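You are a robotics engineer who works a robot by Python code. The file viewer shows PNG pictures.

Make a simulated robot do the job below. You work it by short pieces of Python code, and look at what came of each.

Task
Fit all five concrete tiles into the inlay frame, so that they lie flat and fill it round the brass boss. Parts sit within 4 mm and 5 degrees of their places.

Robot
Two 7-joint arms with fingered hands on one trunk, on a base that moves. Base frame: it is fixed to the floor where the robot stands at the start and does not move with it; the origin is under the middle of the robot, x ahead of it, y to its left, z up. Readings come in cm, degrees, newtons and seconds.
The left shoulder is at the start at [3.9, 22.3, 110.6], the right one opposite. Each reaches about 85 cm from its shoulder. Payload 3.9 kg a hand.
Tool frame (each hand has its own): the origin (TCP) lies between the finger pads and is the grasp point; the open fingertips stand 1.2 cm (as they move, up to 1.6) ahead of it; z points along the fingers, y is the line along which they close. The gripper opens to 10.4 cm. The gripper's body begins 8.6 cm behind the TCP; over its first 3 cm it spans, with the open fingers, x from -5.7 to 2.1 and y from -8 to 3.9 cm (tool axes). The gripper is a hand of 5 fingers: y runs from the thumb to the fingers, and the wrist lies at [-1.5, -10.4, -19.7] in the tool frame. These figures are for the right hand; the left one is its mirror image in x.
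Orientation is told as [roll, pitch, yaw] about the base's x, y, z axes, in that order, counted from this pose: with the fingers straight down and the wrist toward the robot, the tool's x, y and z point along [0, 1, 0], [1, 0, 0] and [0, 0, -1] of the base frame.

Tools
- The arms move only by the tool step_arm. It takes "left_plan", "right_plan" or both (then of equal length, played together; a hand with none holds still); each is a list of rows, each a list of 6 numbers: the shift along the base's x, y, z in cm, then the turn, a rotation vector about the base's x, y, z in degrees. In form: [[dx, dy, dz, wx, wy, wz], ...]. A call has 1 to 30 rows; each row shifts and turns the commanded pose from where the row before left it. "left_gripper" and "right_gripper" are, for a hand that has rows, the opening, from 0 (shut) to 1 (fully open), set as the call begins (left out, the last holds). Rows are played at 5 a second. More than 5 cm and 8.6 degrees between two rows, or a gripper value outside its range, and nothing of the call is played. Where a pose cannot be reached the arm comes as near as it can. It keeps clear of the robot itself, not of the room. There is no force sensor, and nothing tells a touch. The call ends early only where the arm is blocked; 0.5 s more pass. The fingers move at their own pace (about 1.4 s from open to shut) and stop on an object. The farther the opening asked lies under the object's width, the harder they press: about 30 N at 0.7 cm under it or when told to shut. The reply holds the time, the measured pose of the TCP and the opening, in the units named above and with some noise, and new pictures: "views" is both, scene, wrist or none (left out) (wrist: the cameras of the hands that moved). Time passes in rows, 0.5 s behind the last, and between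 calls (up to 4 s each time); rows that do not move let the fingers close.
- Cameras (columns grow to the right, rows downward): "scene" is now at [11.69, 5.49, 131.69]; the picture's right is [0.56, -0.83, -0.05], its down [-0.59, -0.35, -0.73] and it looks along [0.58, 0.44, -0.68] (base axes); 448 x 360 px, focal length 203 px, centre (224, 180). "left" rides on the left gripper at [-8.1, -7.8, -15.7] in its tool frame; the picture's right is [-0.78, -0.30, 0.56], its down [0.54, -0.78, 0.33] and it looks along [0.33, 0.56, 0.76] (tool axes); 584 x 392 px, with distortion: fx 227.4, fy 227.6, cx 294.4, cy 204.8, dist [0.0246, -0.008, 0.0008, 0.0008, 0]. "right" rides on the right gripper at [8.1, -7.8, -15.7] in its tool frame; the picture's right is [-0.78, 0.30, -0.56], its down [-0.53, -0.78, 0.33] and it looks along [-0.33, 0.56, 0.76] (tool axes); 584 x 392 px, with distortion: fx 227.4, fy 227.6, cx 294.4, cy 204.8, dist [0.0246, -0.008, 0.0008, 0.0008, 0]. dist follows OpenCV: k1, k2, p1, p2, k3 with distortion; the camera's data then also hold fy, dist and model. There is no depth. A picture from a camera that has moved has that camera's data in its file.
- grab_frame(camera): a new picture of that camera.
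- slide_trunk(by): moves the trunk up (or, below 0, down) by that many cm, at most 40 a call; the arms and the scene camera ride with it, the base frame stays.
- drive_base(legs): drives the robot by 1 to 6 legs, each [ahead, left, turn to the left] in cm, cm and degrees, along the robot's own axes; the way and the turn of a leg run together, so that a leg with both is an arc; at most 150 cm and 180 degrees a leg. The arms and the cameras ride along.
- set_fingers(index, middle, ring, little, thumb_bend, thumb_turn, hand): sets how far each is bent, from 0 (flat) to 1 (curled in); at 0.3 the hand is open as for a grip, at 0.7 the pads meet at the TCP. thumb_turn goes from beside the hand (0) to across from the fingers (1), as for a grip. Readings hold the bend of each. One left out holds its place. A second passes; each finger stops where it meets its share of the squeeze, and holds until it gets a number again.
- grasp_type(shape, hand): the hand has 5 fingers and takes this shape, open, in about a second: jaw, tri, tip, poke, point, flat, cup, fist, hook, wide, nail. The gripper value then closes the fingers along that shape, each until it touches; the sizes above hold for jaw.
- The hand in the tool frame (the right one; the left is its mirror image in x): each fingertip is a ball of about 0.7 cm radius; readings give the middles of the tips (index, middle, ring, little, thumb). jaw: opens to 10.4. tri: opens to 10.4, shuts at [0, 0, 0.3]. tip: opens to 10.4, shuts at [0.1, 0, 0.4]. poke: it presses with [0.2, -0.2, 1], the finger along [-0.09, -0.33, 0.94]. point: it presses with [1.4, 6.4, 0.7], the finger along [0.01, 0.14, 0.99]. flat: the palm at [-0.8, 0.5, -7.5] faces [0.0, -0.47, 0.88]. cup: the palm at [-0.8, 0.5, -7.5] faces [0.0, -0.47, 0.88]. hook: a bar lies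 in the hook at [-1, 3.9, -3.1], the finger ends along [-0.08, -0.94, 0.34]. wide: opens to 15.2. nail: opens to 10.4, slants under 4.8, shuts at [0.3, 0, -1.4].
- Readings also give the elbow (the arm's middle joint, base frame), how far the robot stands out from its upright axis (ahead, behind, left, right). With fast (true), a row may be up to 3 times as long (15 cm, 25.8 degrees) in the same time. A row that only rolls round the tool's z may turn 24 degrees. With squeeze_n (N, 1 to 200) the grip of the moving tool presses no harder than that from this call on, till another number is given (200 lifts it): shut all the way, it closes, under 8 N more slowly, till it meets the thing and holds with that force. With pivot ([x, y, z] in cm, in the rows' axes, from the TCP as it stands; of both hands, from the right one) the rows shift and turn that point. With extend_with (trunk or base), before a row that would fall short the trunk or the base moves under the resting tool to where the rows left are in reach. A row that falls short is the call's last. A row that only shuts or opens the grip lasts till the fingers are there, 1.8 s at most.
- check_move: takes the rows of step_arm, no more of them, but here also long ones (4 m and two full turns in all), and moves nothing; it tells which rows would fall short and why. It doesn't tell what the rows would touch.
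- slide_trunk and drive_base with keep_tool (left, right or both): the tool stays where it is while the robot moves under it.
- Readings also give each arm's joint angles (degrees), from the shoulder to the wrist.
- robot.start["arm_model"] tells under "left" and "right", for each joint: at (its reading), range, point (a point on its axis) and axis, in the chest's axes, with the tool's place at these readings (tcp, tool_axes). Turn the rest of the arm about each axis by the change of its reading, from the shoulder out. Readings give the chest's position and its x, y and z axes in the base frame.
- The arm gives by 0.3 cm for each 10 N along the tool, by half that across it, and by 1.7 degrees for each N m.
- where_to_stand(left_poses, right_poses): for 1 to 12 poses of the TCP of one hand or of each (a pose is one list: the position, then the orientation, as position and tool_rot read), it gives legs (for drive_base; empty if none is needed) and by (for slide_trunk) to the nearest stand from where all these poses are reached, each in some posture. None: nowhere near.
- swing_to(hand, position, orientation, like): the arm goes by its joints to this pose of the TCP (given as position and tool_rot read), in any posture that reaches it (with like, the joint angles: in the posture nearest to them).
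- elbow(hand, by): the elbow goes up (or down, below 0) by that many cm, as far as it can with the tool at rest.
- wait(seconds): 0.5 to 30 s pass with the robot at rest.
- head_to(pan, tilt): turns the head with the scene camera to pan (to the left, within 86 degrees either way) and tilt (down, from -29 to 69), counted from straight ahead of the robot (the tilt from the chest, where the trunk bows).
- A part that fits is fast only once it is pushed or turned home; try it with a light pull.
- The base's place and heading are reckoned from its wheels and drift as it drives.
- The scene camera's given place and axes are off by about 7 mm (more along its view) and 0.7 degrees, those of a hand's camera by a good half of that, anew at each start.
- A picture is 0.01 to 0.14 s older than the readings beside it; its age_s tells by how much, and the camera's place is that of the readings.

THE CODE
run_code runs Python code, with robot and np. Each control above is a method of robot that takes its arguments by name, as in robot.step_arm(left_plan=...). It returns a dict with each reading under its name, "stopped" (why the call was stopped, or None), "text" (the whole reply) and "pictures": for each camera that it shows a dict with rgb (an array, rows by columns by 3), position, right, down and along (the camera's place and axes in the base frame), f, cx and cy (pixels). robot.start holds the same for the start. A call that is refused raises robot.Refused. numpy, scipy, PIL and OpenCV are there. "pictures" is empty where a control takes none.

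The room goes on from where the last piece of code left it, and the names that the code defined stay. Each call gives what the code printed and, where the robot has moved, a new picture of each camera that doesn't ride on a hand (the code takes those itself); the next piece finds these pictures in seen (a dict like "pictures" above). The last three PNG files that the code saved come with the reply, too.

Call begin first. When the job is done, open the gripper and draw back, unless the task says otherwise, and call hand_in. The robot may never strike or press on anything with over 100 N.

Request:
begin()

```text
The code runs in /workdir/runs/start0.
t: 0.0
left_position: [35.86, 47.0, 108.61]
left_tool_rot: [0.0, 0.0, 0.0]
left_width: 10.37
left_shape: jaw
left_bend: [0.3, 0.3, 0.3, 0.3, 0.3, 0.97]
left_fingertips: [[-0.61, 5.9, 0.3], [1.17, 5.87, 0.41], [2.74, 6.02, -0.03], [4.29, 5.69, -1.95], [0.07, -5.83, 0.23]]
left_joint angles: [0.7, 81.7, 49.5, 112.9, 87.0, -99.0, 16.6]
left_elbow: [4.77, 54.69, 107.01]
right_position: [29.65, 5.04, 118.38]
right_tool_rot: [-0.1, 0.0, 0.0]
right_width: 10.39
right_shape: jaw
right_bend: [0.3, 0.3, 0.3, 0.3, 0.3, 0.97]
right_fingertips: [[0.57, 5.8, 0.28], [-1.12, 5.88, 0.37], [-2.83, 5.95, -0.04], [-4.23, 5.66, -1.91], [-0.01, -5.92, 0.19]]
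right_joint angles: [151.1, 11.5, -84.6, 107.3, -70.1, 93.0, -82.8]
right_elbow: [22.16, -26.81, 137.53]
trunk travel left (down, up): [-22.5, 16.6]
robot x, y, heading: [0.22, 0.27, -0.0]
stands out: [43.5, 40.5, 61.5, 32.2]
chest position: [-0.11, 0.28, 111.01]
chest axes: [[0.995, -0.0002, -0.1], [0.0, 1.0, -0.0023], [0.1, 0.0023, 0.995]]
head pan, tilt: [34.1, 38.4]
at 0 s; pictures: scene
```

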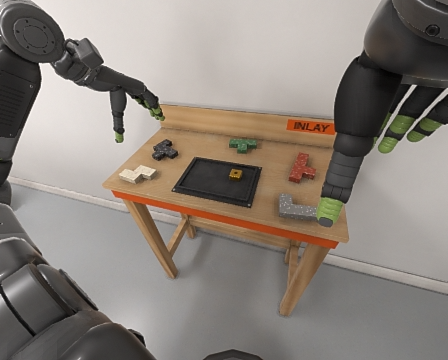

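```python
from PIL import Image
import cv2, json
print({k:(v if k not in('pictures','text') else '') for k,v in robot.start.items()})
def save(p,name,s=2):
    im=Image.fromarray(p['rgb']); im=im.resize((im.width*s,im.height*s),Image.LANCZOS); im.save(name)
for c in ['scene','left','right']:
    r=robot.grab_frame(camera=c)
    p=r['pictures'][c]
    print(c,{k:v for k,v in p.items() if k!='rgb'})
    save(p,c+'.png',3 if c=='scene' else 2)
```

```text
{'stopped': None, 'text': '', 't': 0.0, 'left_position': [35.86, 47.0, 108.61], 'left_tool_rot': [0.0, 0.0, 0.0], 'left_width': 10.37, 'left_shape': 'jaw', 'left_bend': [0.3, 0.3, 0.3, 0.3, 0.3, 0.97], 'left_fingertips': [[-0.61, 5.9, 0.3], [1.17, 5.87, 0.41], [2.74, 6.02, -0.03], [4.29, 5.69, -1.95], [0.07, -5.83, 0.23]], 'left_joint angles': [0.7, 81.7, 49.5, 112.9, 87.0, -99.0, 16.6], 'left_elbow': [4.77, 54.69, 107.01], 'right_position': [29.65, 5.04, 118.38], 'right_tool_rot': [-0.1, 0.0, 0.0], 'right_width': 10.39, 'right_shape': 'jaw', 'right_bend': [0.3, 0.3, 0.3, 0.3, 0.3, 0.97], 'right_fingertips': [[0.57, 5.8, 0.28], [-1.12, 5.88, 0.37], [-2.83, 5.95, -0.04], [-4.23, 5.66, -1.91], [-0.01, -5.92, 0.19]], 'right_joint angles': [151.1, 11.5, -84.6, 107.3, -70.1, 93.0, -82.8], 'right_elbow': [22.16, -26.81, 137.53], 'trunk travel left (down, up)': [-22.5, 16.6], 'robot x, y, heading': [0.22, 0.27, -0.0], 'stands out': [43.5, 40.5, 61.5, 32.2], 'chest position': [-0.11, 0.28, 111.01], 'chest axes': [[0.995, -0.0002, -0.1], [0.0, 1.0, -0.0023], [0.1, 0.0023, 0.995]], 'head pan, tilt': [34.1, 38.4], 'pictures': '', 'arm_model': {'left': {'at': [0.69, 81.67, 49.5, 112.94, 87.01, -98.98, 16.64], 'range': [[-66.0, 170.0], [-23.0, 147.0], [-147.0, 147.0], [2.0, 144.0], [-164.0, 164.0], [-115.0, 115.0], [-172.0, 172.0]], 'point':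 [[4.0, 15.1, 0.1], [4.0, 22.05, 0.11], [4.02, 31.78, -1.29], [5.33, 54.7, -3.04], [11.53, 53.84, 4.61], [23.65, 47.96, 20.15], [27.38, 47.97, 16.11]], 'axis': [[0.0002, -1.0, -0.0023], [0.9999, 0.0002, 0.012], [-0.0015, -0.9898, 0.1426], [0.7681, -0.0925, -0.6336], [-0.5891, 0.2859, -0.7558], [-0.2106, -0.9573, -0.198], [-0.6786, -0.0026, 0.7345]], 'slides': [False, False, False, False, False, False, False], 'tcp': [36.01, 46.53, 1.56], 'tool_axes': [[0.0002, 1.0, 0.0038], [0.995, -0.0006, 0.1], [0.1, 0.0037, -0.995]]}, 'right': {'at': [151.08, 11.5, -84.62, 107.32, -70.15, 92.97, -82.75], 'range': [[-66.0, 170.0], [-23.0, 147.0], [-147.0, 147.0], [2.0, 144.0], [-164.0, 164.0], [-115.0, 115.0], [-172.0, 172.0]], 'point': [[4.01, -15.61, 0.03], [4.01, -22.56, 0.01], [8.67, -24.53, 8.44], [19.57, -27.2, 28.53], [19.24, -17.41, 29.88], [16.61, 2.96, 28.98], [20.34, 2.98, 24.94]], 'axis': [[0.0002, -1.0, -0.0023], [0.8752, 0.0013, -0.4837], [0.4741, -0.2012, 0.8572], [-0.8804, -0.0932, 0.465], [-0.1281, 0.9908, -0.0439], [-0.7285, -0.124, -0.6738], [0.6787, 0.0029, -0.7344]], 'slides': [False, False, False, False, False, False, False], 'tcp': [28.98, 4.53, 10.4], 'tool_axes': [[-0.0003, 1.0, 0.0036], [0.995, 0.0, 0.1001], [0.1001, 0.0036, -0.995]]}}}
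scene {'position': array([ 11.69,   5.49, 131.69]), 'right': array([ 0.558 , -0.8281, -0.0542]), 'down': array([-0.5902, -0.3501, -0.7274]), 'along': array([ 0.5833,  0.4379, -0.6841]), 'f': 203.3, 'cx': 224.0, 'cy': 180.0, 'age_s': 0.038}
left {'position': array([ 28.18,  38.97, 124.28]), 'right': array([-0.2954, -0.7771, -0.5558]), 'down': array([-0.7771,  0.5338, -0.3334]), 'along': array([ 0.5557,  0.3334, -0.7616]), 'f': 227.4, 'cx': 294.4, 'cy': 204.8, 'fy': 227.6, 'dist': array([ 0.0246, -0.008 ,  0.0008,  0.0008,  0.    ]), 'model': 'radial', 'age_s': 0.041}
right {'position': array([ 22.04,  13.27, 134.02]), 'right': array([ 0.2969, -0.7757,  0.5569]), 'down': array([-0.7763, -0.5357, -0.3322]), 'along': array([ 0.556 , -0.3337, -0.7612]), 'f': 227.4, 'cx': 294.4, 'cy': 204.8, 'fy': 227.6, 'dist': array([ 0.0246, -0.008 ,  0.0008,  0.0008,  0.    ]), 'model': 'radial', 'age_s': 0.034}
at 0 s; pictures: scene.png, left.png, right.png
```

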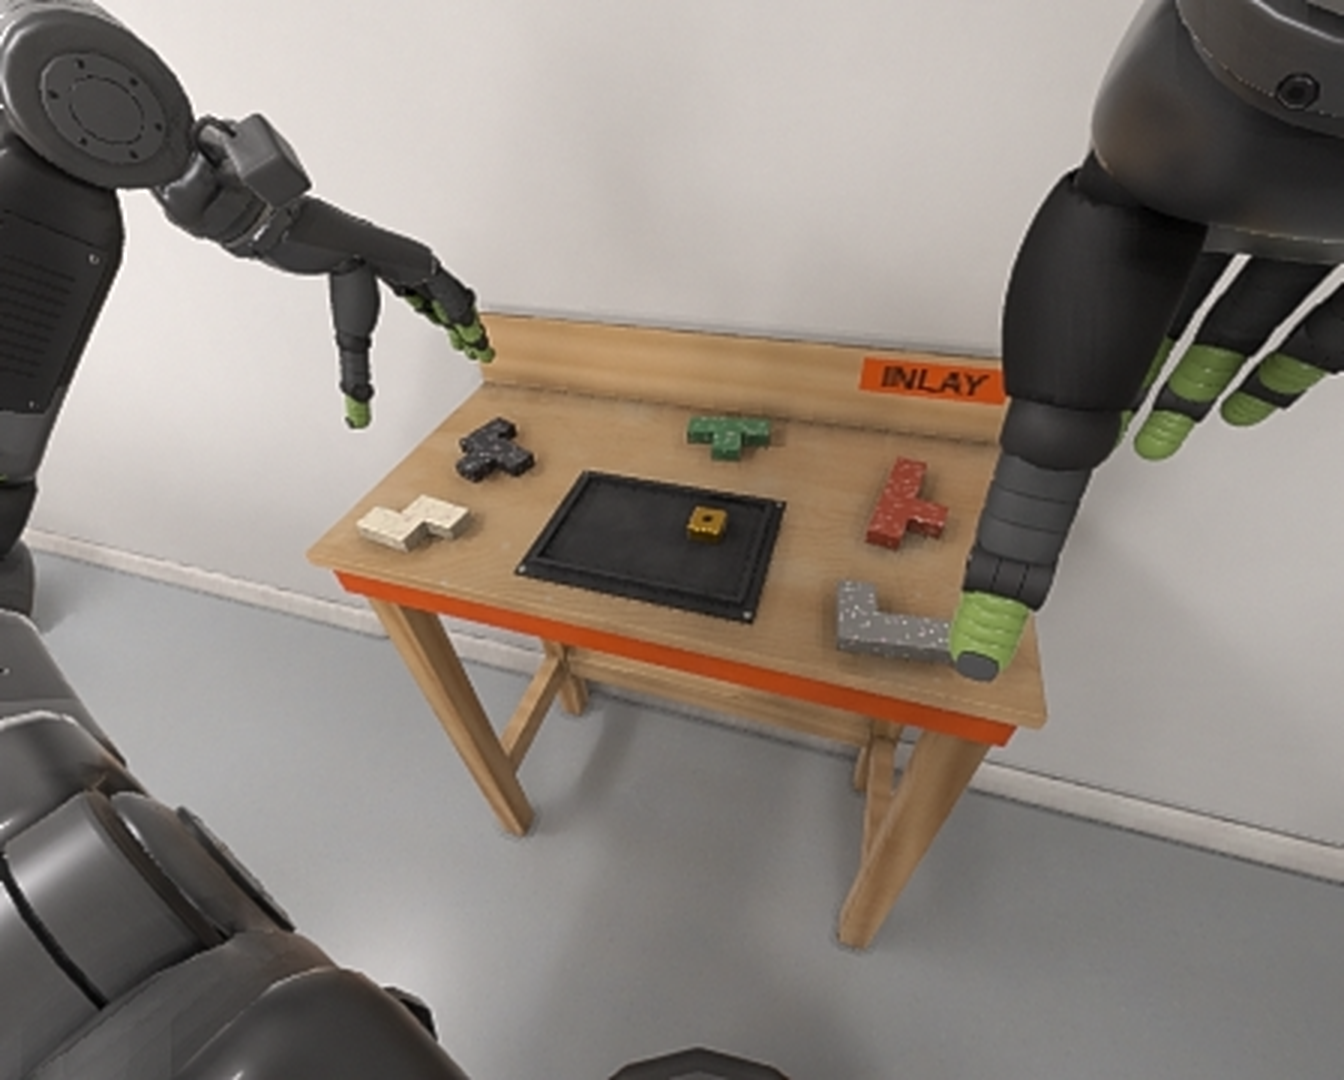

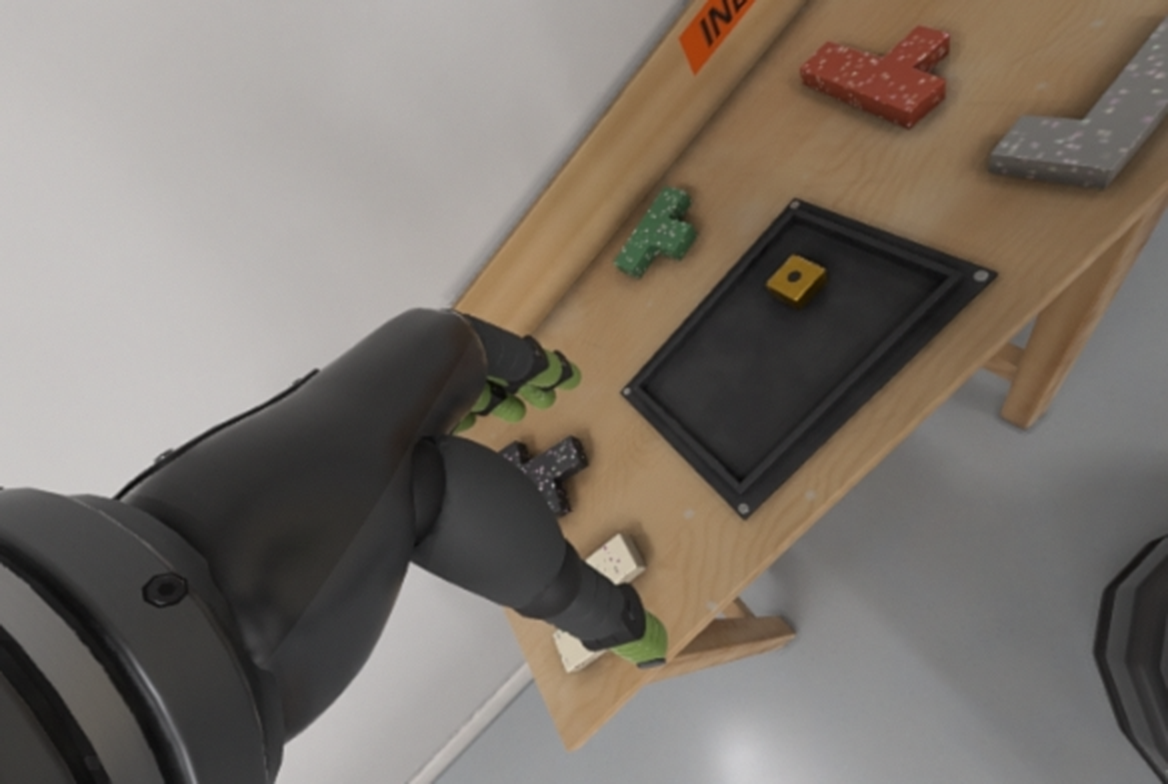

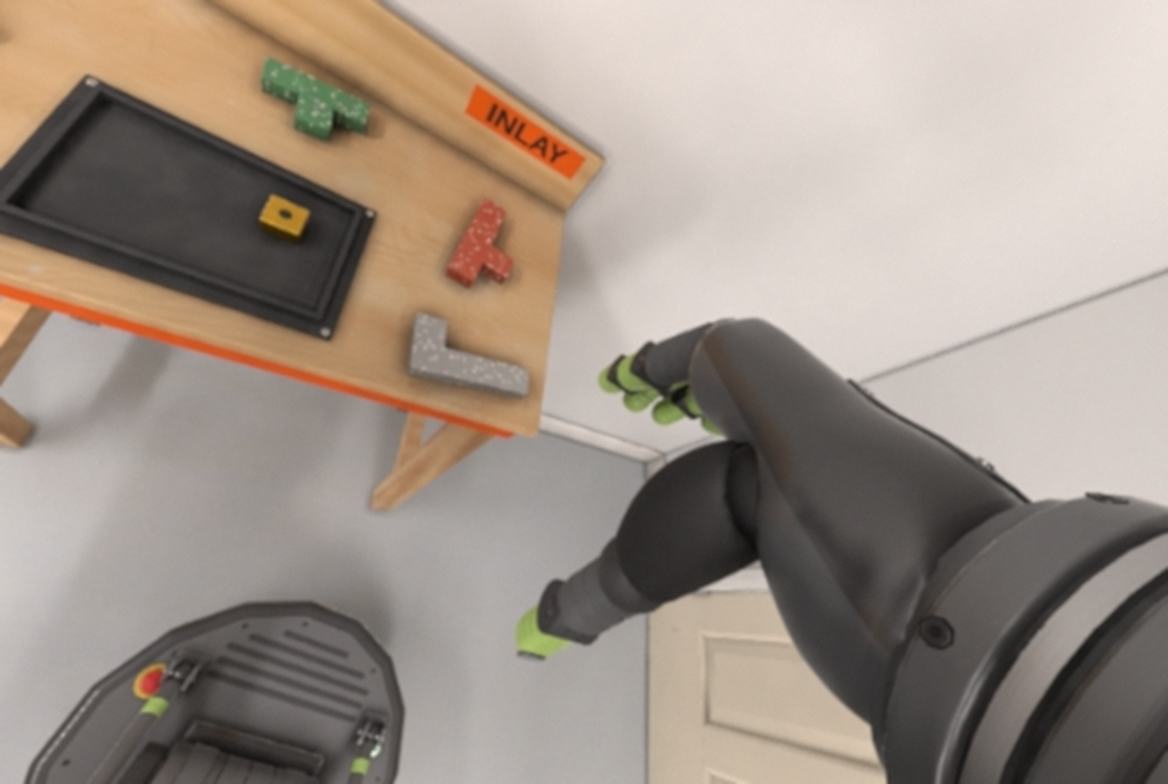

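```python
P0={c:robot.grab_frame(camera=c)['pictures'][c] for c in ['scene','left','right']}
def ray(p,u,v):
    if 'dist' in p:
        K=np.array([[p['f'],0,p['cx']],[0,p['fy'],p['cy']],[0,0,1.]])
        x,y=cv2.undistortPoints(np.array([[[u,v]]],float),K,np.array(p['dist'],float))[0,0]
    else:
        x,y=(u-p['cx'])/p['f'],(v-p['cy'])/p['f']
    d=x*np.array(p['right'])+y*np.array(p['down'])+np.array(p['along'])
    return np.array(p['position'],float),d/np.linalg.norm(d)
def onz(p,u,v,z):
    o,d=ray(p,u,v); return o+d*(z-o[2])/d[2]
def proj(p,X):
    X=np.atleast_2d(np.array(X,float))-np.array(p['position'])
    x=X@np.array(p['right']);y=X@np.array(p['down']);z=X@np.array(p['along'])
    x=x/z;y=y/z
    if 'dist' in p:
        k1,k2,p1,p2,k3=p['dist'];r2=x*x+y*y;f=1+k1*r2+k2*r2*r2+k3*r2**3
        x,y=x*f+2*p1*x*y+p2*(r2+2*x*x),y*f+p1*(r2+2*y*y)+2*p2*x*y
    return np.stack([p['f']*x+p['cx'],p.get('fy',p['f'])*y+p['cy']],-1)
def tri(obs):
    A=np.zeros((3,3));b=np.zeros(3);R=[]
    for p,u,v in obs:
        o,d=ray(p,u,v);M=np.eye(3)-np.outer(d,d);A+=M;b+=M@o;R.append((o,M))
    X=np.linalg.solve(A,b)
    return X,[round(float(np.linalg.norm(M@(X-o))),2) for o,M in R]
S,L,R=P0['scene'],P0['left'],P0['right']
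for n,s,l,r in [('far right',(779,505),(795,205),(370,213)),('near right',(747,615),(981,276),(325,332)),('far left',(587,474),(627,392),(91,82)),('near left',(521,570),(743,509),None),('boss',(707,519),(794,277),(286,214))]:
    obs=[(S,s[0]/3,s[1]/3),(L,l[0]/2,l[1]/2)]+([(R,r[0]/2,r[1]/2)] if r else [])
    print(n,*tri(obs))
print('tab NL',*tri([(S,307/3,555/3),(L,572/2,750/2)]))
print('tab NR',*tri([(S,1046/3,720/3),(R,538/2,432/2)]))
```

```text
far right [62.58786688 27.69999252 85.65395443] [0.27, 0.09, 0.25]
near right [46.09587562 22.78511451 85.77637836] [0.25, 0.09, 0.22]
far left [55.56170447 51.02630381 85.70083503] [0.05, 0.14, 0.2]
near left [38.84919386 46.06888399 85.83434372] [0.15, 0.15]
boss [54.16485795 32.24565311 87.71734387] [0.2, 0.07, 0.23]
tab NL [27.78314582 68.33233532 86.0921612 ] [0.15, 0.15]
tab NR [52.66292048 -3.98478291 80.90666126] [0.04, 0.04]
at 0 s; pictures: none, as the robot has not moved
```

```python
def topview(p,z,c,ang,w,h,ppc=12):
    # image: up = heading direction, right = robot right
    a=np.radians(ang); ex=np.array([np.cos(a),np.sin(a),0]); ey=np.array([-np.sin(a),np.cos(a),0])
    W,H=int(w*ppc),int(h*ppc)
    uu,vv=np.meshgrid((np.arange(W)-W/2)/ppc,(np.arange(H)-H/2)/ppc)
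    X=np.array([c[0],c[1],z])+(-vv[...,None])*ex+(-uu[...,None])*ey
    q=proj(p,X.reshape(-1,3)).reshape(H,W,2).astype(np.float32)
    return cv2.remap(p['rgb'],q[...,0],q[...,1],cv2.INTER_CUBIC)
for c in P0:
    Image.fromarray(topview(P0[c],87.4,(50.8,36.9),16.8,84,48,15)).save('top_'+c+'.png')
```

```text
at 0 s; pictures: top_scene.png, top_left.png, top_right.png
```

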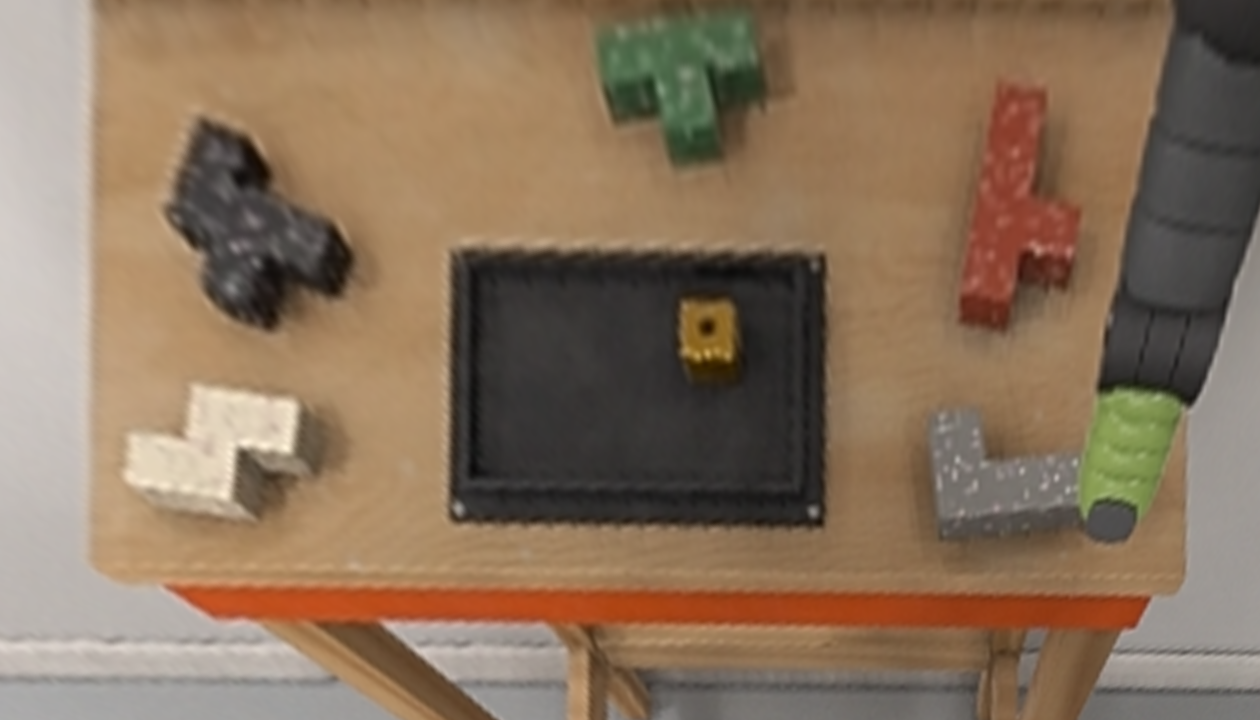

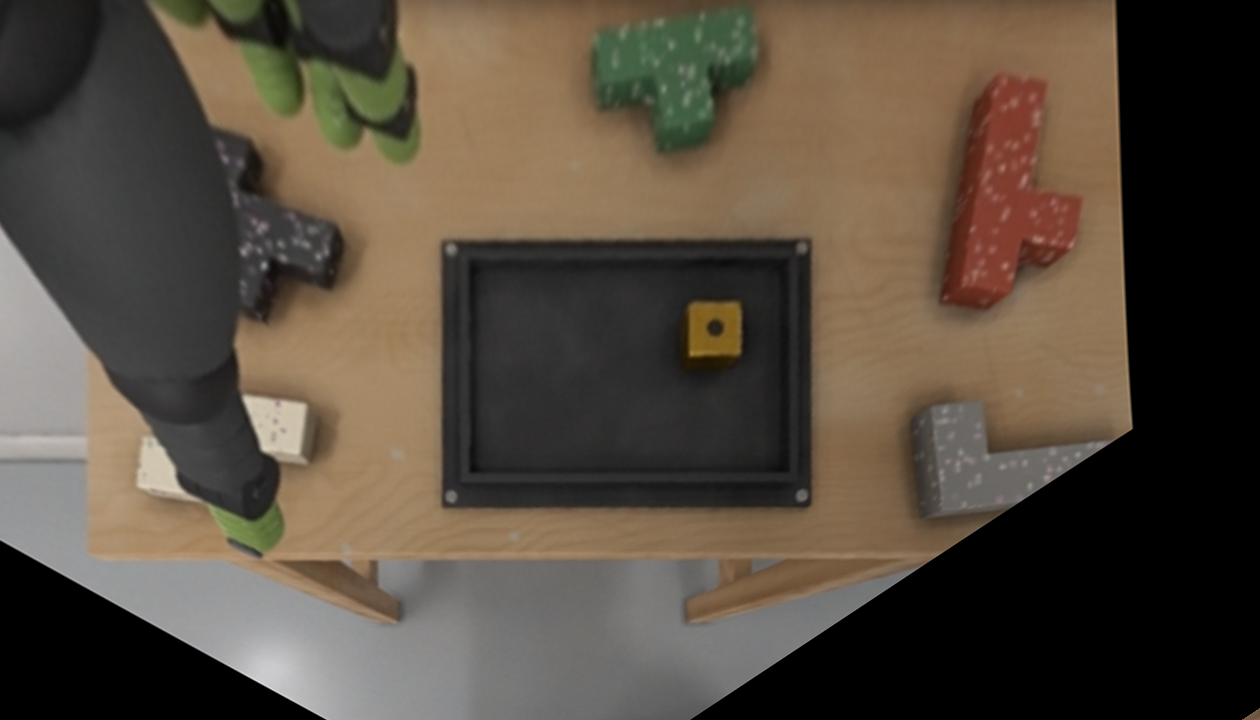

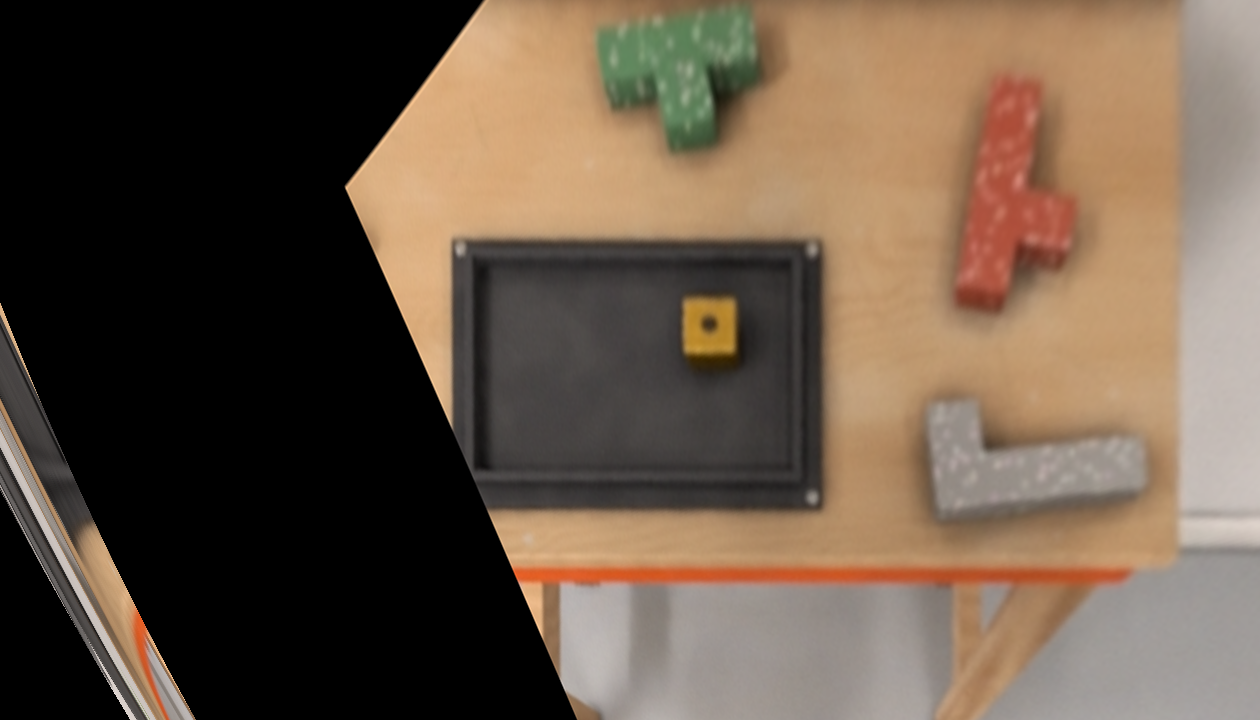

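```python
def parse(s): return [(r,c) for r,l in enumerate(s.split()) for c,ch in enumerate(l) if ch=='X']
SH={'L':parse('X... XXXX'),'Y':parse('X. X. XX X.'),'T':parse('XXX .X.'),'S':parse('.XX XX.'),'F':parse('X.. XXX .X.')}
def rot(cells,k): # k quarter turns ccw seen from above
    for _ in range(k%4): cells=[(-c,r) for r,c in cells]
    r0=min(r for r,c in cells);c0=min(c for r,c in cells)
    return sorted((r-r0,c-c0) for r,c in cells)
def solve(SH,boss=(1,4)):
    sols=[]
    def rec(free,left,cur):
        if not left: sols.append(dict(cur));return
        t=min(free)
        for n in left:
            seen_=[]
            for k in range(4):
                cs=rot(SH[n],k)
                if cs in seen_: continue
                seen_.append(cs)
                pl={(r-cs[0][0]+t[0],c-cs[0][1]+t[1]) for r,c in cs}
                if pl<=free: rec(free-pl,[m for m in left if m!=n],cur+[(n,(k,sorted(pl)))])
    rec({(r,c) for r in range(4) for c in range(6)}-{boss},list(SH),[])
    return sols
def show(s):
    g=[['#']*6 for _ in range(4)]
    for n,(k,pl) in s.items():
        for r,c in pl:g[r][c]=n
    print('\n'.join(''.join(x) for x in g),{n:k*90 for n,(k,_) in s.items()})
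for s in solve(SH): show(s)
print('mirror F')
S2=dict(SH);S2['F']=parse('..X XXX .X.')
for s in solve(S2): show(s)
```

```text
TYYYYL
TTYF#L
TSSFFL
SSFFLL {'T': 90, 'Y': 270, 'L': 90, 'F': 90, 'S': 0}
mirror F
at 0 s; pictures: none, as the robot has not moved
```

```python
from scipy.spatial.transform import Rotation as Rot
from scipy.optimize import least_squares
SOL=solve(SH)[0]
AM=robot.start['arm_model']
R0=np.array([[0,1,0],[1,0,0],[0,0,-1.]]).T
def toolR(rpy): return Rot.from_euler('xyz',rpy,degrees=True).as_matrix()@R0
def fk(h,q):
    m=AM[h];Rm=np.eye(3);t=np.zeros(3);pts=[]
    for i in range(7):
        a=np.array(m['axis'][i]);a=a/np.linalg.norm(a);p=np.array(m['point'][i])
        pts.append(Rm@p+t)
        Ri=Rot.from_rotvec(a*np.radians(q[i]-m['at'][i])).as_matrix()
        t=Rm@(p-Ri@p)+t;Rm=Rm@Ri
    return Rm@np.array(m['tcp'])+t,Rm@np.array(m['tool_axes']).T,np.array(pts)
CH=np.array(robot.start['chest axes']).T
def ik(h,pos,Rt,chp,CHm,q0):
    lo,hi=np.array(AM[h]['range']).T
    pc=CHm.T@(np.array(pos)-chp);Rc=CHm.T@Rt
    def f(q):
        p,Rm,_=fk(h,q)
        return np.r_[p-pc,30*Rot.from_matrix(Rm@Rc.T).as_rotvec(),0.002*(q-q0)]
    r=least_squares(f,np.clip(q0,lo+6,hi-6),bounds=(lo+5,hi-5),max_nfev=60)
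    return r.x,np.linalg.norm(r.fun[:6])
print(onz(S,233,349,25),onz(R,150,301,25))
for n,uv in [('legNR',(190,253)),('legNL',(8,220))]: print(n,onz(R,*uv,0))
print(onz(S,855/3,948/3,0),onz(S,520/3,835/3,0))
import time
t0=time.time()
for X,dz in [(46,0),(46,12),(52,0),(52,12)]:
  print('frame x',X,'trunk',dz)
  for h,n,x,y,yaw in [('right','Lpick',-7.7,-26,4),('right','Lplace',-1.5,-9,90),('right','Ypick',9.7,-25.3,80),('right','Yplace',5,0,0),('right','Tpick',19.3,-3.3,8),('right','Tplace',2,7,90),('left','Tpick',19.3,-3.3,-82),('left','Fpick',8.3,25.3,-110),('left','Fpick',8.3,25.3,-20),('left','Fplace',-2,-2,0),('left','Fplace',-2,-2,90),('left','Spick',-5,27.7,-7),('left','Splace',-4,5,0)]:
    q0=np.array([20,50,20,90,60,-70,10.]) if h=='left' else np.array([20,50,20,90,60,-70,10.])*np.array([1,1,-1,1,-1,-1,-1])
    q,e=ik(h,[X+x,y,87],toolR([0,0,yaw]),np.array([0,0,111.+dz]),CH,q0)
    print('  ',h,n,yaw,np.round(q),round(e,2),np.round(CH@fk(h,q)[2][3]+[0,0,111+dz]))
print(time.time()-t0)
```

```text
[21.38901923 14.59649646 25.        ] [25.98438715  7.17530047 25.        ]
legNR [53.76620232  1.90669749  0.        ]
legNL [34.59047583 67.25458704  0.        ]
[51.17661756  0.52242842  0.        ] [32.13895074 66.66323723  0.        ]
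frame x 46 trunk 0
   right Lpick 4 [ 30.  65. -26. 139.  47. -84.  50.] 0.81 [ 12. -52.  98.]
   right Lplace 90 [ 62.  37. -52. 103. -91.  80. 145.] 0.01 [ 27. -41.  97.]
   right Ypick 80 [ 66.  41. -42.  72. -88.  88. 122.] 0.0 [ 27. -43.  99.]
   right Yplace 0 [  37.  -18.  -24.  103.  -19. -105.   19.] 0.0 [ 22. -12.  85.]
   right Tpick 8 [ 58. -10. -17.  70.   0. -86.  13.] 0.02 [ 31. -16.  92.]
   right Tplace 90 [  70.   12.  -59.   84. -102.   78.  151.] 0.0 [ 34. -27.  97.]
   left Tpick -82 [ 87. -13.  -8.   9.  41. -78. -71.] 0.07 [ 36.  14. 108.]
   left Fpick -110 [  68.   31.  -36.   59.   87. -110.  -87.] 0.0 [30. 38. 99.]
   left Fpick -20 [ 42.  34. -16. 104.  44. -90.   5.] 0.0 [22. 40. 90.]
   left Fplace 0 [  65.   13.  -68.  115.   27. -110.   76.] 0.0 [32. 27. 95.]
   left Fplace 90 [  22.  -18.  -32.  100.  -49. -110.   95.] 17.21 [14. 11. 81.]
   left Spick -7 [ 20.  47.  -4. 134.  44. -95.  28.] 0.0 [11. 46. 89.]
   left Splace 0 [  62.   25.  -64.  127.   30. -110.   75.] 0.0 [30. 34. 95.]
frame x 46 trunk 12
   right Lpick 4 [  8.  56. -25. 132.  25. -71.  46.] 0.0 [  6. -49. 104.]
   right Lplace 90 [  45.   32.  -47.   96. -103.   76.  133.] 0.01 [ 23. -39. 102.]
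   right Ypick 80 [ 57.  38. -45.  65. -90.  77. 111.] 0.0 [ 26. -42. 107.]
   right Yplace 0 [ 23. -18. -22.  96. -23. -84.  19.] 0.0 [ 15. -12.  94.]
   right Tpick 8 [ 48. -15.  -9.  62. -10. -69.   7.] 0.0 [ 27. -14. 100.]
   right Tplace 90 [  63.   13.  -68.   77. -103.   64.  142.] 0.01 [ 32. -28. 106.]
   left Tpick -82 [ 78. -11. -34.   7.  66. -65. -78.] 1.58 [ 35.  15. 114.]
   left Fpick -110 [  57.   22.  -19.   50.   65. -108. -102.] 0.0 [ 29.  33. 105.]
   left Fpick -20 [ 30.  31. -16.  97.  38. -74.  -1.] 0.0 [17. 38. 98.]
   left Fplace 0 [ 26.  -1. -45. 108. -12. -96.  42.] 0.0 [17. 20. 92.]
   left Fplace 90 [  26.  -18.  -33.   79.  -38. -110.  111.] 10.49 [16. 11. 94.]
   left Spick -7 [  3.  38.  -5. 126.  29. -77.  19.] 0.0 [ 5. 42. 97.]
   left Splace 0 [ 20.   8. -39. 119.  -9. -96.  38.] 0.0 [13. 25. 91.]
frame x 52 trunk 0
   right Lpick 4 [ 39.  58. -31. 129.  45. -86.  45.] 0.0 [ 15. -50.  96.]
   right Lplace 90 [ 65.  30. -49.  88. -93.  84. 136.] 0.01 [ 30. -38.  97.]
   right Ypick 80 [ 77.  32. -52.  49. -86.  87. 111.] 0.01 [ 31. -39. 103.]
   right Yplace 0 [ 45. -18. -19.  89. -16. -98.  19.] 0.0 [ 25. -12.  88.]
   right Tpick 8 [ 69. -17.  -1.  46. -10. -73.   5.] 0.0 [ 33. -13.  98.]
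   right Tplace 90 [ 77.   8. -64.  66. -93.  73. 140.] 0.01 [ 35. -25. 101.]
   left Tpick -82 [ 90. -10. -52.   7.  85. -70. -72.] 4.77 [ 36.  15. 109.]
   left Fpick -110 [  83.   17.  -28.   21.   67. -110. -108.] 0.01 [ 35.  31. 105.]
   left Fpick -20 [ 51.  29. -18.  89.  42. -86.  -1.] 0.0 [26. 37. 91.]
   left Fplace 0 [  54.    3.  -49.  103.   11. -108.   52.] 0.01 [29. 22. 90.]
   left Fplace 90 [ 102.  -11. -109.   61.   92. -110.  157.] 0.0 [ 36.  14. 114.]
   left Spick -7 [ 30.  41. -10. 122.  41. -95.  23.] 0.0 [16. 43. 89.]
   left Splace 0 [  49.   13.  -44.  115.   15. -110.   49.] 0.0 [27. 28. 88.]
frame x 52 trunk 12
   right Lpick 4 [ 18.  49. -26. 121.  28. -73.  38.] 0.0 [ 11. -47. 101.]
   right Lplace 90 [  51.   25.  -45.   81. -103.   79.  125.] 0.0 [ 27. -35. 103.]
   right Ypick 80 [ 69.  27. -51.  37. -88.  78.  98.] 0.0 [ 31. -36. 110.]
   right Yplace 0 [ 34. -18. -18.  82. -20. -79.  20.] 0.0 [ 20. -12.  96.]
   right Tpick 8 [ 65.  -9. -24.  33.   6. -56.  15.] 0.01 [ 33. -16. 108.]
   right Tplace 90 [  59.    0.  -47.   57. -115.   75.  126.] 0.0 [ 31. -21. 104.]
   left Tpick -82 [ 78. -11. -21.   7.  53. -62. -79.] 6.25 [ 35.  15. 115.]
   left Fpick -110 [  78.   13.  -34.    8.   69.  -96. -120.] 1.13 [ 35.  28. 115.]
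   left Fpick -20 [ 40.  26. -18.  82.  37. -71.  -7.] 0.0 [22. 36. 99.]
   left Fplace 0 [ 38.   2. -48.  96.  -2. -91.  48.] 0.02 [22. 22. 96.]
   left Fplace 90 [  81.  -12.  -99.   51.   67. -110.  154.] 0.0 [ 35.  13. 114.]
   left Spick -7 [ 15.  35. -10. 115.  30. -77.  16.] 0.0 [10. 41. 96.]
   left Splace 0 [ 27.   7. -36. 108.  -4. -92.  36.] 0.0 [18. 25. 93.]
14.381121158599854
at 0 s; pictures: none, as the robot has not moved
```

```python
ST={}
def upd(r,quiet=False):
    global ST
    ST={**ST,**{k:v for k,v in r.items() if k not in('pictures','text')}}
    if r.get('stopped'): print('STOPPED:',r['stopped'])
    return r
def st(h=None):
    for hh in ([h] if h else ['left','right']):
        print(hh,ST[hh+'_position'],ST[hh+'_tool_rot'],'w',ST[hh+'_width'],'q',ST[hh+'_joint angles'],'elb',ST[hh+'_elbow'])
r=upd(robot.slide_trunk(by=9))
r=upd(robot.drive_base(legs=[[0,0,16.8],[0,20.4,0],[13.5,0,0]]))
r=upd(robot.head_to(pan=0,tilt=48))
print(r['text'])
save(r['pictures']['scene'],'scene.png',3)
```

```text
t: 7.3
left_position: [28.19, 78.94, 117.5]
left_tool_rot: [-0.2, 0.0, 16.4]
left_width: 10.39
left_shape: jaw
left_bend: [0.3, 0.3, 0.3, 0.3, 0.3, 0.97]
left_fingertips: [[-0.61, 5.9, 0.3], [1.17, 5.87, 0.41], [2.74, 6.02, -0.03], [4.29, 5.69, -1.95], [0.07, -5.83, 0.23]]
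left_joint angles: [17.4, 81.2, 26.8, 110.4, 84.3, -98.2, 16.4]
left_elbow: [-4.07, 77.73, 116.69]
right_position: [34.15, 37.07, 127.24]
right_tool_rot: [-0.2, -0.1, 16.4]
right_width: 10.39
right_shape: jaw
right_bend: [0.3, 0.3, 0.3, 0.3, 0.3, 0.97]
right_fingertips: [[0.57, 5.8, 0.28], [-1.12, 5.88, 0.37], [-2.83, 5.95, -0.04], [-4.23, 5.66, -1.91], [-0.01, -5.92, 0.19]]
right_joint angles: [131.4, 9.2, -72.9, 105.9, -82.0, 106.0, -81.8]
right_elbow: [39.54, 6.7, 141.73]
trunk travel left (down, up): [-31.5, 7.6]
robot x, y, heading: [7.13, 24.08, 16.2]
stands out: [43.5, 35.9, 61.6, 31.7]
chest position: [4.65, 23.38, 120.03]
chest axes: [[0.9591, 0.2821, -0.0224], [-0.2823, 0.9593, -0.0023], [0.0208, 0.0085, 0.9997]]
head pan, tilt: [-0.1, 48.0]
at 7 s; pictures: scene, scene.png
```

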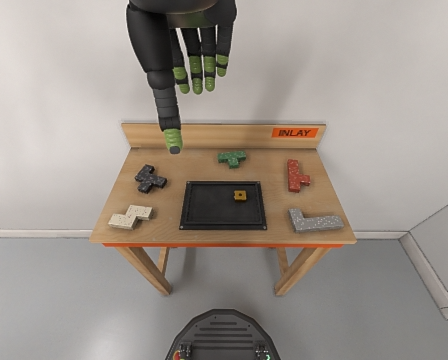

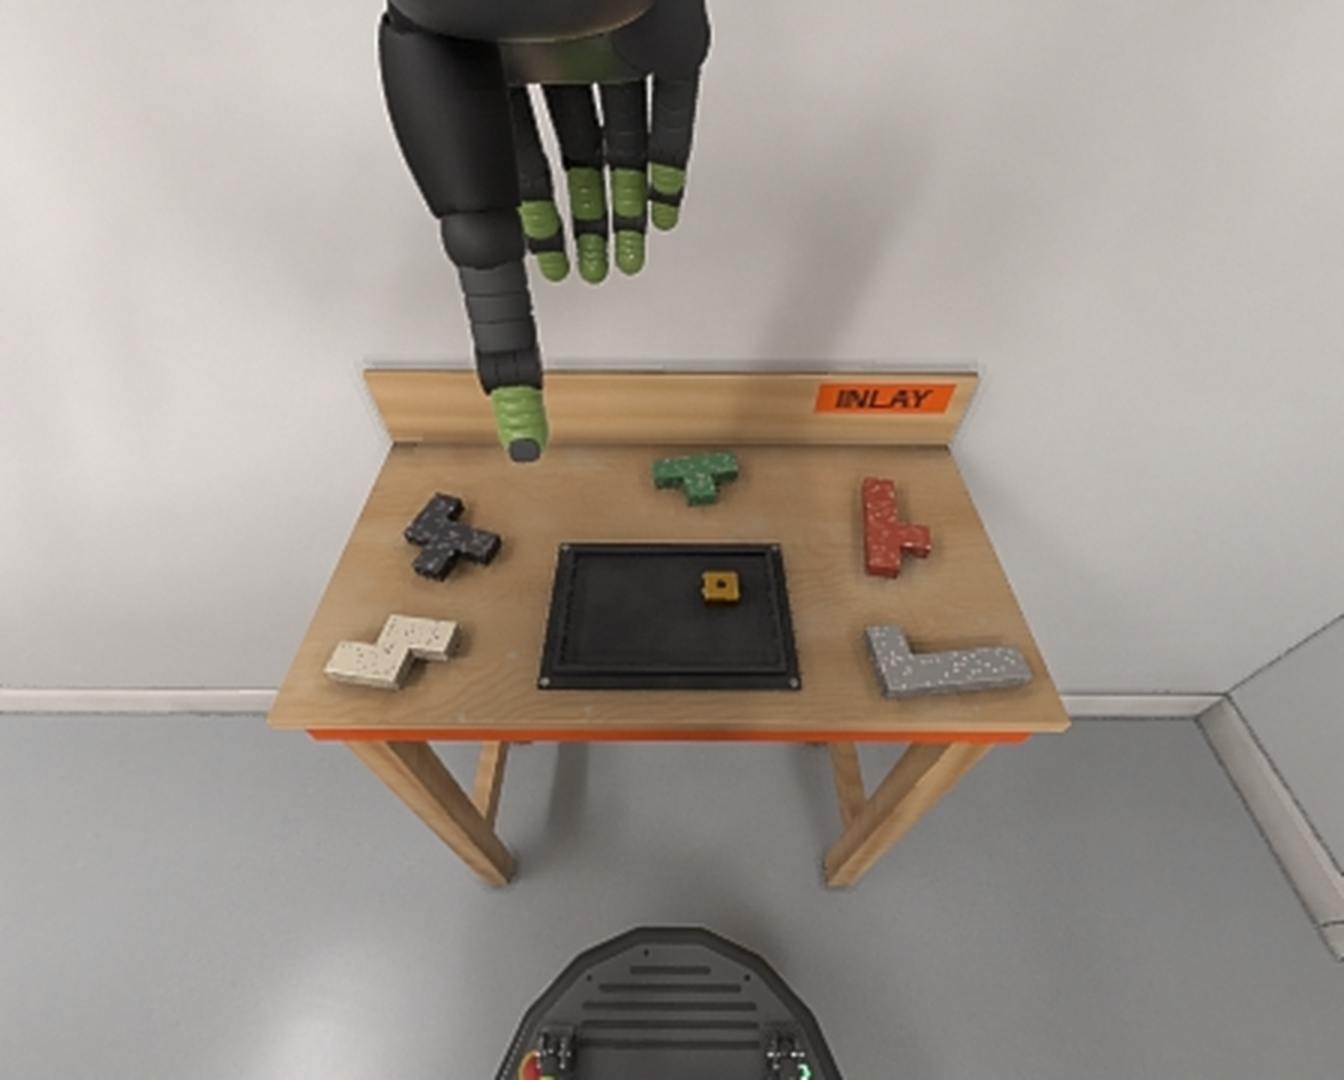

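```python
HEAD=16.5; ORG=np.array([50.8,36.9,0.])
RW=Rot.from_euler('z',HEAD,degrees=True).as_matrix()
def W2B(p): return np.array(p,float)@RW.T+ORG
def B2W(p): return (np.array(p,float)-ORG)@RW
def RofW(yaw,pitch=0,roll=0): return RW@toolR([roll,pitch,yaw])
def rpy(Rt): return Rot.from_matrix(Rt@R0.T).as_euler('xyz',degrees=True)
def pose(h,s=None):
    s=s or ST
    return np.array(s[h+'_position'],float),toolR(s[h+'_tool_rot'])
def poseW(h,s=None):
    p,Rt=pose(h,s); return B2W(p),rpy(RW.T@Rt)
def st(h=None):
    for hh in ([h] if h else ['left','right']):
        p,o=poseW(hh)
        print(hh,'W',np.round(p,2),np.round(o,1),'w',ST[hh+'_width'],'q',ST[hh+'_joint angles'],'elbW',np.round(B2W(ST[hh+'_elbow'])))
CMD={}
def swing(h,p,yaw,like=None,pitch=0,roll=0):
    kw=dict(hand=h,position=[float(x) for x in W2B(p)],orientation=[float(x) for x in rpy(RofW(yaw,pitch,roll))])
    if like is not None: kw['like']=[float(x) for x in like]
    r=upd(robot.swing_to(**kw)); CMD[h]=pose(h); return r
r=swing('right',[-5,-25,115],20,like=[35,45,-30,110,45,-85,20])
print(r['text'])
st()
```

```text
t: 13.1
left_position: [28.17, 79.07, 117.58]
left_tool_rot: [-0.2, 0.0, 16.4]
left_width: 10.39
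left_shape: jaw
left_bend: [0.3, 0.3, 0.3, 0.3, 0.3, 0.97]
left_fingertips: [[-0.61, 5.9, 0.3], [1.17, 5.87, 0.41], [2.74, 6.02, -0.03], [4.29, 5.69, -1.95], [0.07, -5.83, 0.23]]
left_joint angles: [17.6, 81.5, 26.8, 109.9, 84.7, -98.2, 16.2]
left_elbow: [-3.86, 77.83, 116.82]
right_position: [53.13, 11.47, 115.03]
right_tool_rot: [0.0, 0.1, 36.4]
right_width: 10.4
right_shape: jaw
right_bend: [0.3, 0.3, 0.3, 0.3, 0.3, 0.97]
right_fingertips: [[0.57, 5.8, 0.28], [-1.12, 5.88, 0.37], [-2.77, 6.03, 0.02], [-4.23, 5.66, -1.91], [-0.01, -5.92, 0.19]]
right_joint angles: [81.4, 64.0, -46.1, 121.9, 83.0, -91.7, 33.8]
right_elbow: [38.04, -20.45, 118.36]
trunk travel left (down, up): [-31.5, 7.6]
robot x, y, heading: [7.14, 24.08, 16.2]
stands out: [48.5, 36.0, 61.3, 58.8]
chest position: [4.76, 23.18, 119.79]
chest axes: [[0.9591, 0.2822, -0.0239], [-0.2822, 0.9593, -0.0006], [0.0227, 0.0073, 0.9997]]
head pan, tilt: [-0.1, 48.0]
left W [ -9.72  46.86 117.58] [-0.2  0.  -0.1] w 10.39 q [17.6, 81.5, 26.8, 109.9, 84.7, -98.2, 16.2] elbW [-41.  55. 117.]
right W [ -4.99 -25.04 115.03] [ 0.   0.1 19.9] w 10.4 q [81.4, 64.0, -46.1, 121.9, 83.0, -91.7, 33.8] elbW [-29. -51. 118.]
at 13 s; pictures: scene
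```

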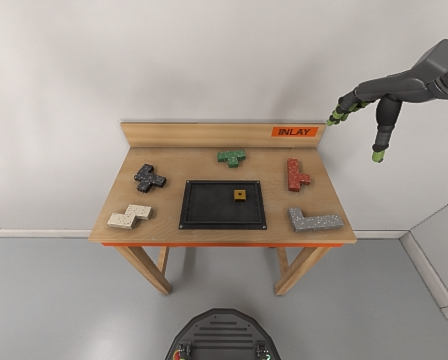

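```python
CMD['left']=pose('left')
def plan_rows(h,p,Rt,step=3.0,astep=6.0,n=None,start=None):
    p0,Rc=start if start is not None else CMD[h]
    d=W2B(p)-p0; w=Rot.from_matrix(Rt@Rc.T).as_rotvec(degrees=True)
    if n is None: n=max(1,int(np.ceil(max(np.linalg.norm(d)/step,np.linalg.norm(w)/astep))))
    return [[float(x) for x in np.r_[d/n,w/n]] for _ in range(n)]
def go(h,p,yaw=None,pitch=0,roll=0,step=3.0,astep=6.0,grip=None,Rt=None,check=True,**kw):
    if Rt is None: Rt=CMD[h][1] if yaw is None else RofW(yaw,pitch,roll)
    rows=plan_rows(h,p,Rt,step,astep)
    for i in range(0,len(rows),30):
        a={h+'_plan':rows[i:i+30]}
        if grip is not None: a[h+'_gripper']=float(grip)
        r=upd(robot.step_arm(**a,**kw))
        if r.get('stopped'):
            CMD[h]=pose(h); print(r['text'][:600]); raise RuntimeError('stopped')
    CMD[h]=(W2B(p),Rt)
    pm,Rm=pose(h); e=np.linalg.norm(pm-W2B(p)); ea=np.degrees(Rot.from_matrix(Rm@Rt.T).magnitude())
    if e>0.4 or ea>1.5: print('  dev',np.round(B2W(pm)-np.array(p),2),round(ea,1))
    return r
def chk(h,p,yaw,pitch=0,roll=0):
    r=robot.check_move(**{h+'_plan':plan_rows(h,p,RofW(yaw,pitch,roll),step=4.5,astep=8)}); print(r['text'][:500]); return r
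VIEWS=[]
def snap(c,name=None,s=2,tag=''):
    r=upd(robot.grab_frame(camera=c)); p=dict(r['pictures'][c]); p['cam']=c; p['tag']=tag
    p['st']={k:v for k,v in r.items() if k not in('pictures','text')}
    VIEWS.append(p)
    if name: save(p,name,s)
    return p
chk('right',[-2,-12,102],20)
go('right',[-2,-12,102],20)
r=upd(robot.grasp_type(shape='tri',hand='right'))
print(ST['right_fingertips'],ST['right_bend'])
p=snap('right','right.png'); print(p['st'].keys())
st('right')
```

```text
every row is in reach
right fingertips at the last pose, as now bent (base frame): [[56.6, 28.8, 101.7], [57.6, 27.5, 101.6], [58.7, 26.2, 102.0], [59.4, 24.8, 103.9], [47.5, 21.3, 101.7]]
[[0.71, 5.76, 0.3], [-0.9, 5.94, 0.41], [-2.52, -0.71, -5.22], [-3.66, -0.9, -5.5], [-0.01, -5.92, 0.19]] [0.31, 0.3, 0.93, 0.92, 0.3, 0.97]
dict_keys(['stopped', 'taken'])
right W [ -1.86 -11.74 101.87] [ 0.   0.  19.9] w 10.22 q [70.1, 44.0, -61.2, 123.7, 54.9, -86.6, 50.5] elbW [-21. -44. 112.]
at 16 s; pictures: scene, right.png
```

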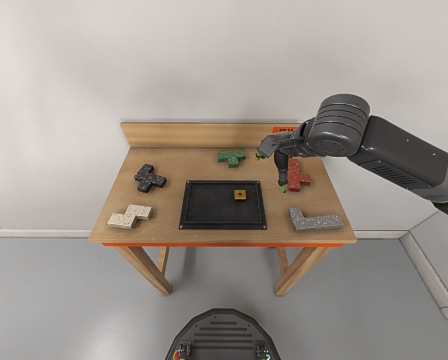

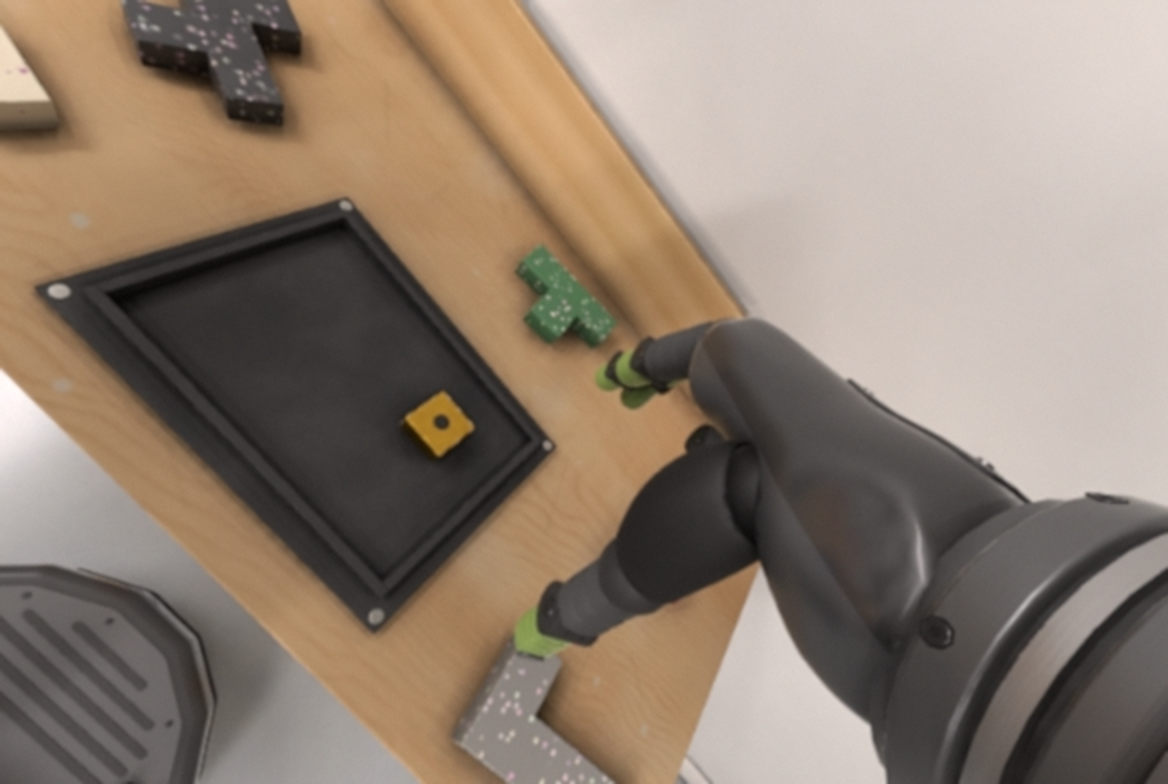

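```python
def sheet(ps,name,cols=3,s=1):
    ims=[p['rgb'] if isinstance(p,dict) else p for p in ps]
    while len(ims)%cols: ims.append(np.zeros_like(ims[0]))
    im=np.vstack([np.hstack(ims[i:i+cols]) for i in range(0,len(ims),cols)])
    im=Image.fromarray(im); im.resize((int(im.width*s),int(im.height*s)),Image.LANCZOS).save(name)
cal=[VIEWS[-1]]
for p,yaw,pi,ro in [([-2,-14,96],-15,0,0),([0,-9,95],10,0,0),([3,-8,95],45,0,0),([8,-4,95],90,0,0),([6,0,105],85,0,0),([2,-6,100],50,15,0),([0,-10,100],30,0,-15),([0,-8,100],20,-15,10)]:
    go('right',p,yaw,pi,ro); upd(robot.wait(seconds=0.5)); st('right')
    cal.append(snap('right',tag='cal'))
sheet(cal,'sheet.png')
```

```text
right W [ -1.92 -14.02  95.82] [  0.1   0.1 -14.9] w 10.22 q [63.2, 38.0, -66.4, 123.9, 35.9, -105.1, 83.2] elbW [-20. -41. 108.]
right W [-3.000e-02 -8.800e+00  9.512e+01] [-0.1  0.1  9.8] w 10.22 q [64.4, 36.4, -68.8, 118.2, 39.5, -87.0, 62.5] elbW [-19. -40. 108.]
right W [ 2.91 -7.81 94.85] [ 0.1  0.1 45. ] w 10.22 q [67.4, 39.3, -68.6, 105.4, 63.1, -64.5, 17.6] elbW [-20. -41. 110.]
right W [ 7.79 -3.9  94.78] [ 0.3  0.  90. ] w 10.22 q [72.2, 21.8, -65.4, 68.7, 95.3, -74.5, -50.5] elbW [-14. -33. 111.]
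right W [6.0900e+00 1.0000e-01 1.0489e+02] [-0.2 -0.2 85. ] w 10.22 q [81.1, 20.1, -64.3, 76.0, 94.9, -77.2, -33.0] elbW [-13. -32. 115.]
right W [ 2.13 -6.02 99.96] [ 0.  14.7 50. ] w 10.22 q [82.5, 29.3, -74.7, 95.2, 77.8, -79.9, 13.9] elbW [-15. -37. 116.]
right W [ 3.0000e-02 -1.0000e+01  1.0005e+02] [-14.6   0.   30.3] w 10.22 q [80.5, 38.8, -78.7, 120.7, 48.3, -83.2, 44.9] elbW [-18. -41. 115.]
right W [-0.13 -7.85 99.92] [ 10.  -14.8  19.9] w 10.22 q [67.2, 48.7, -70.8, 126.3, 39.2, -62.3, 62.7] elbW [-23. -46. 111.]
at 34 s; pictures: scene, sheet.png
```

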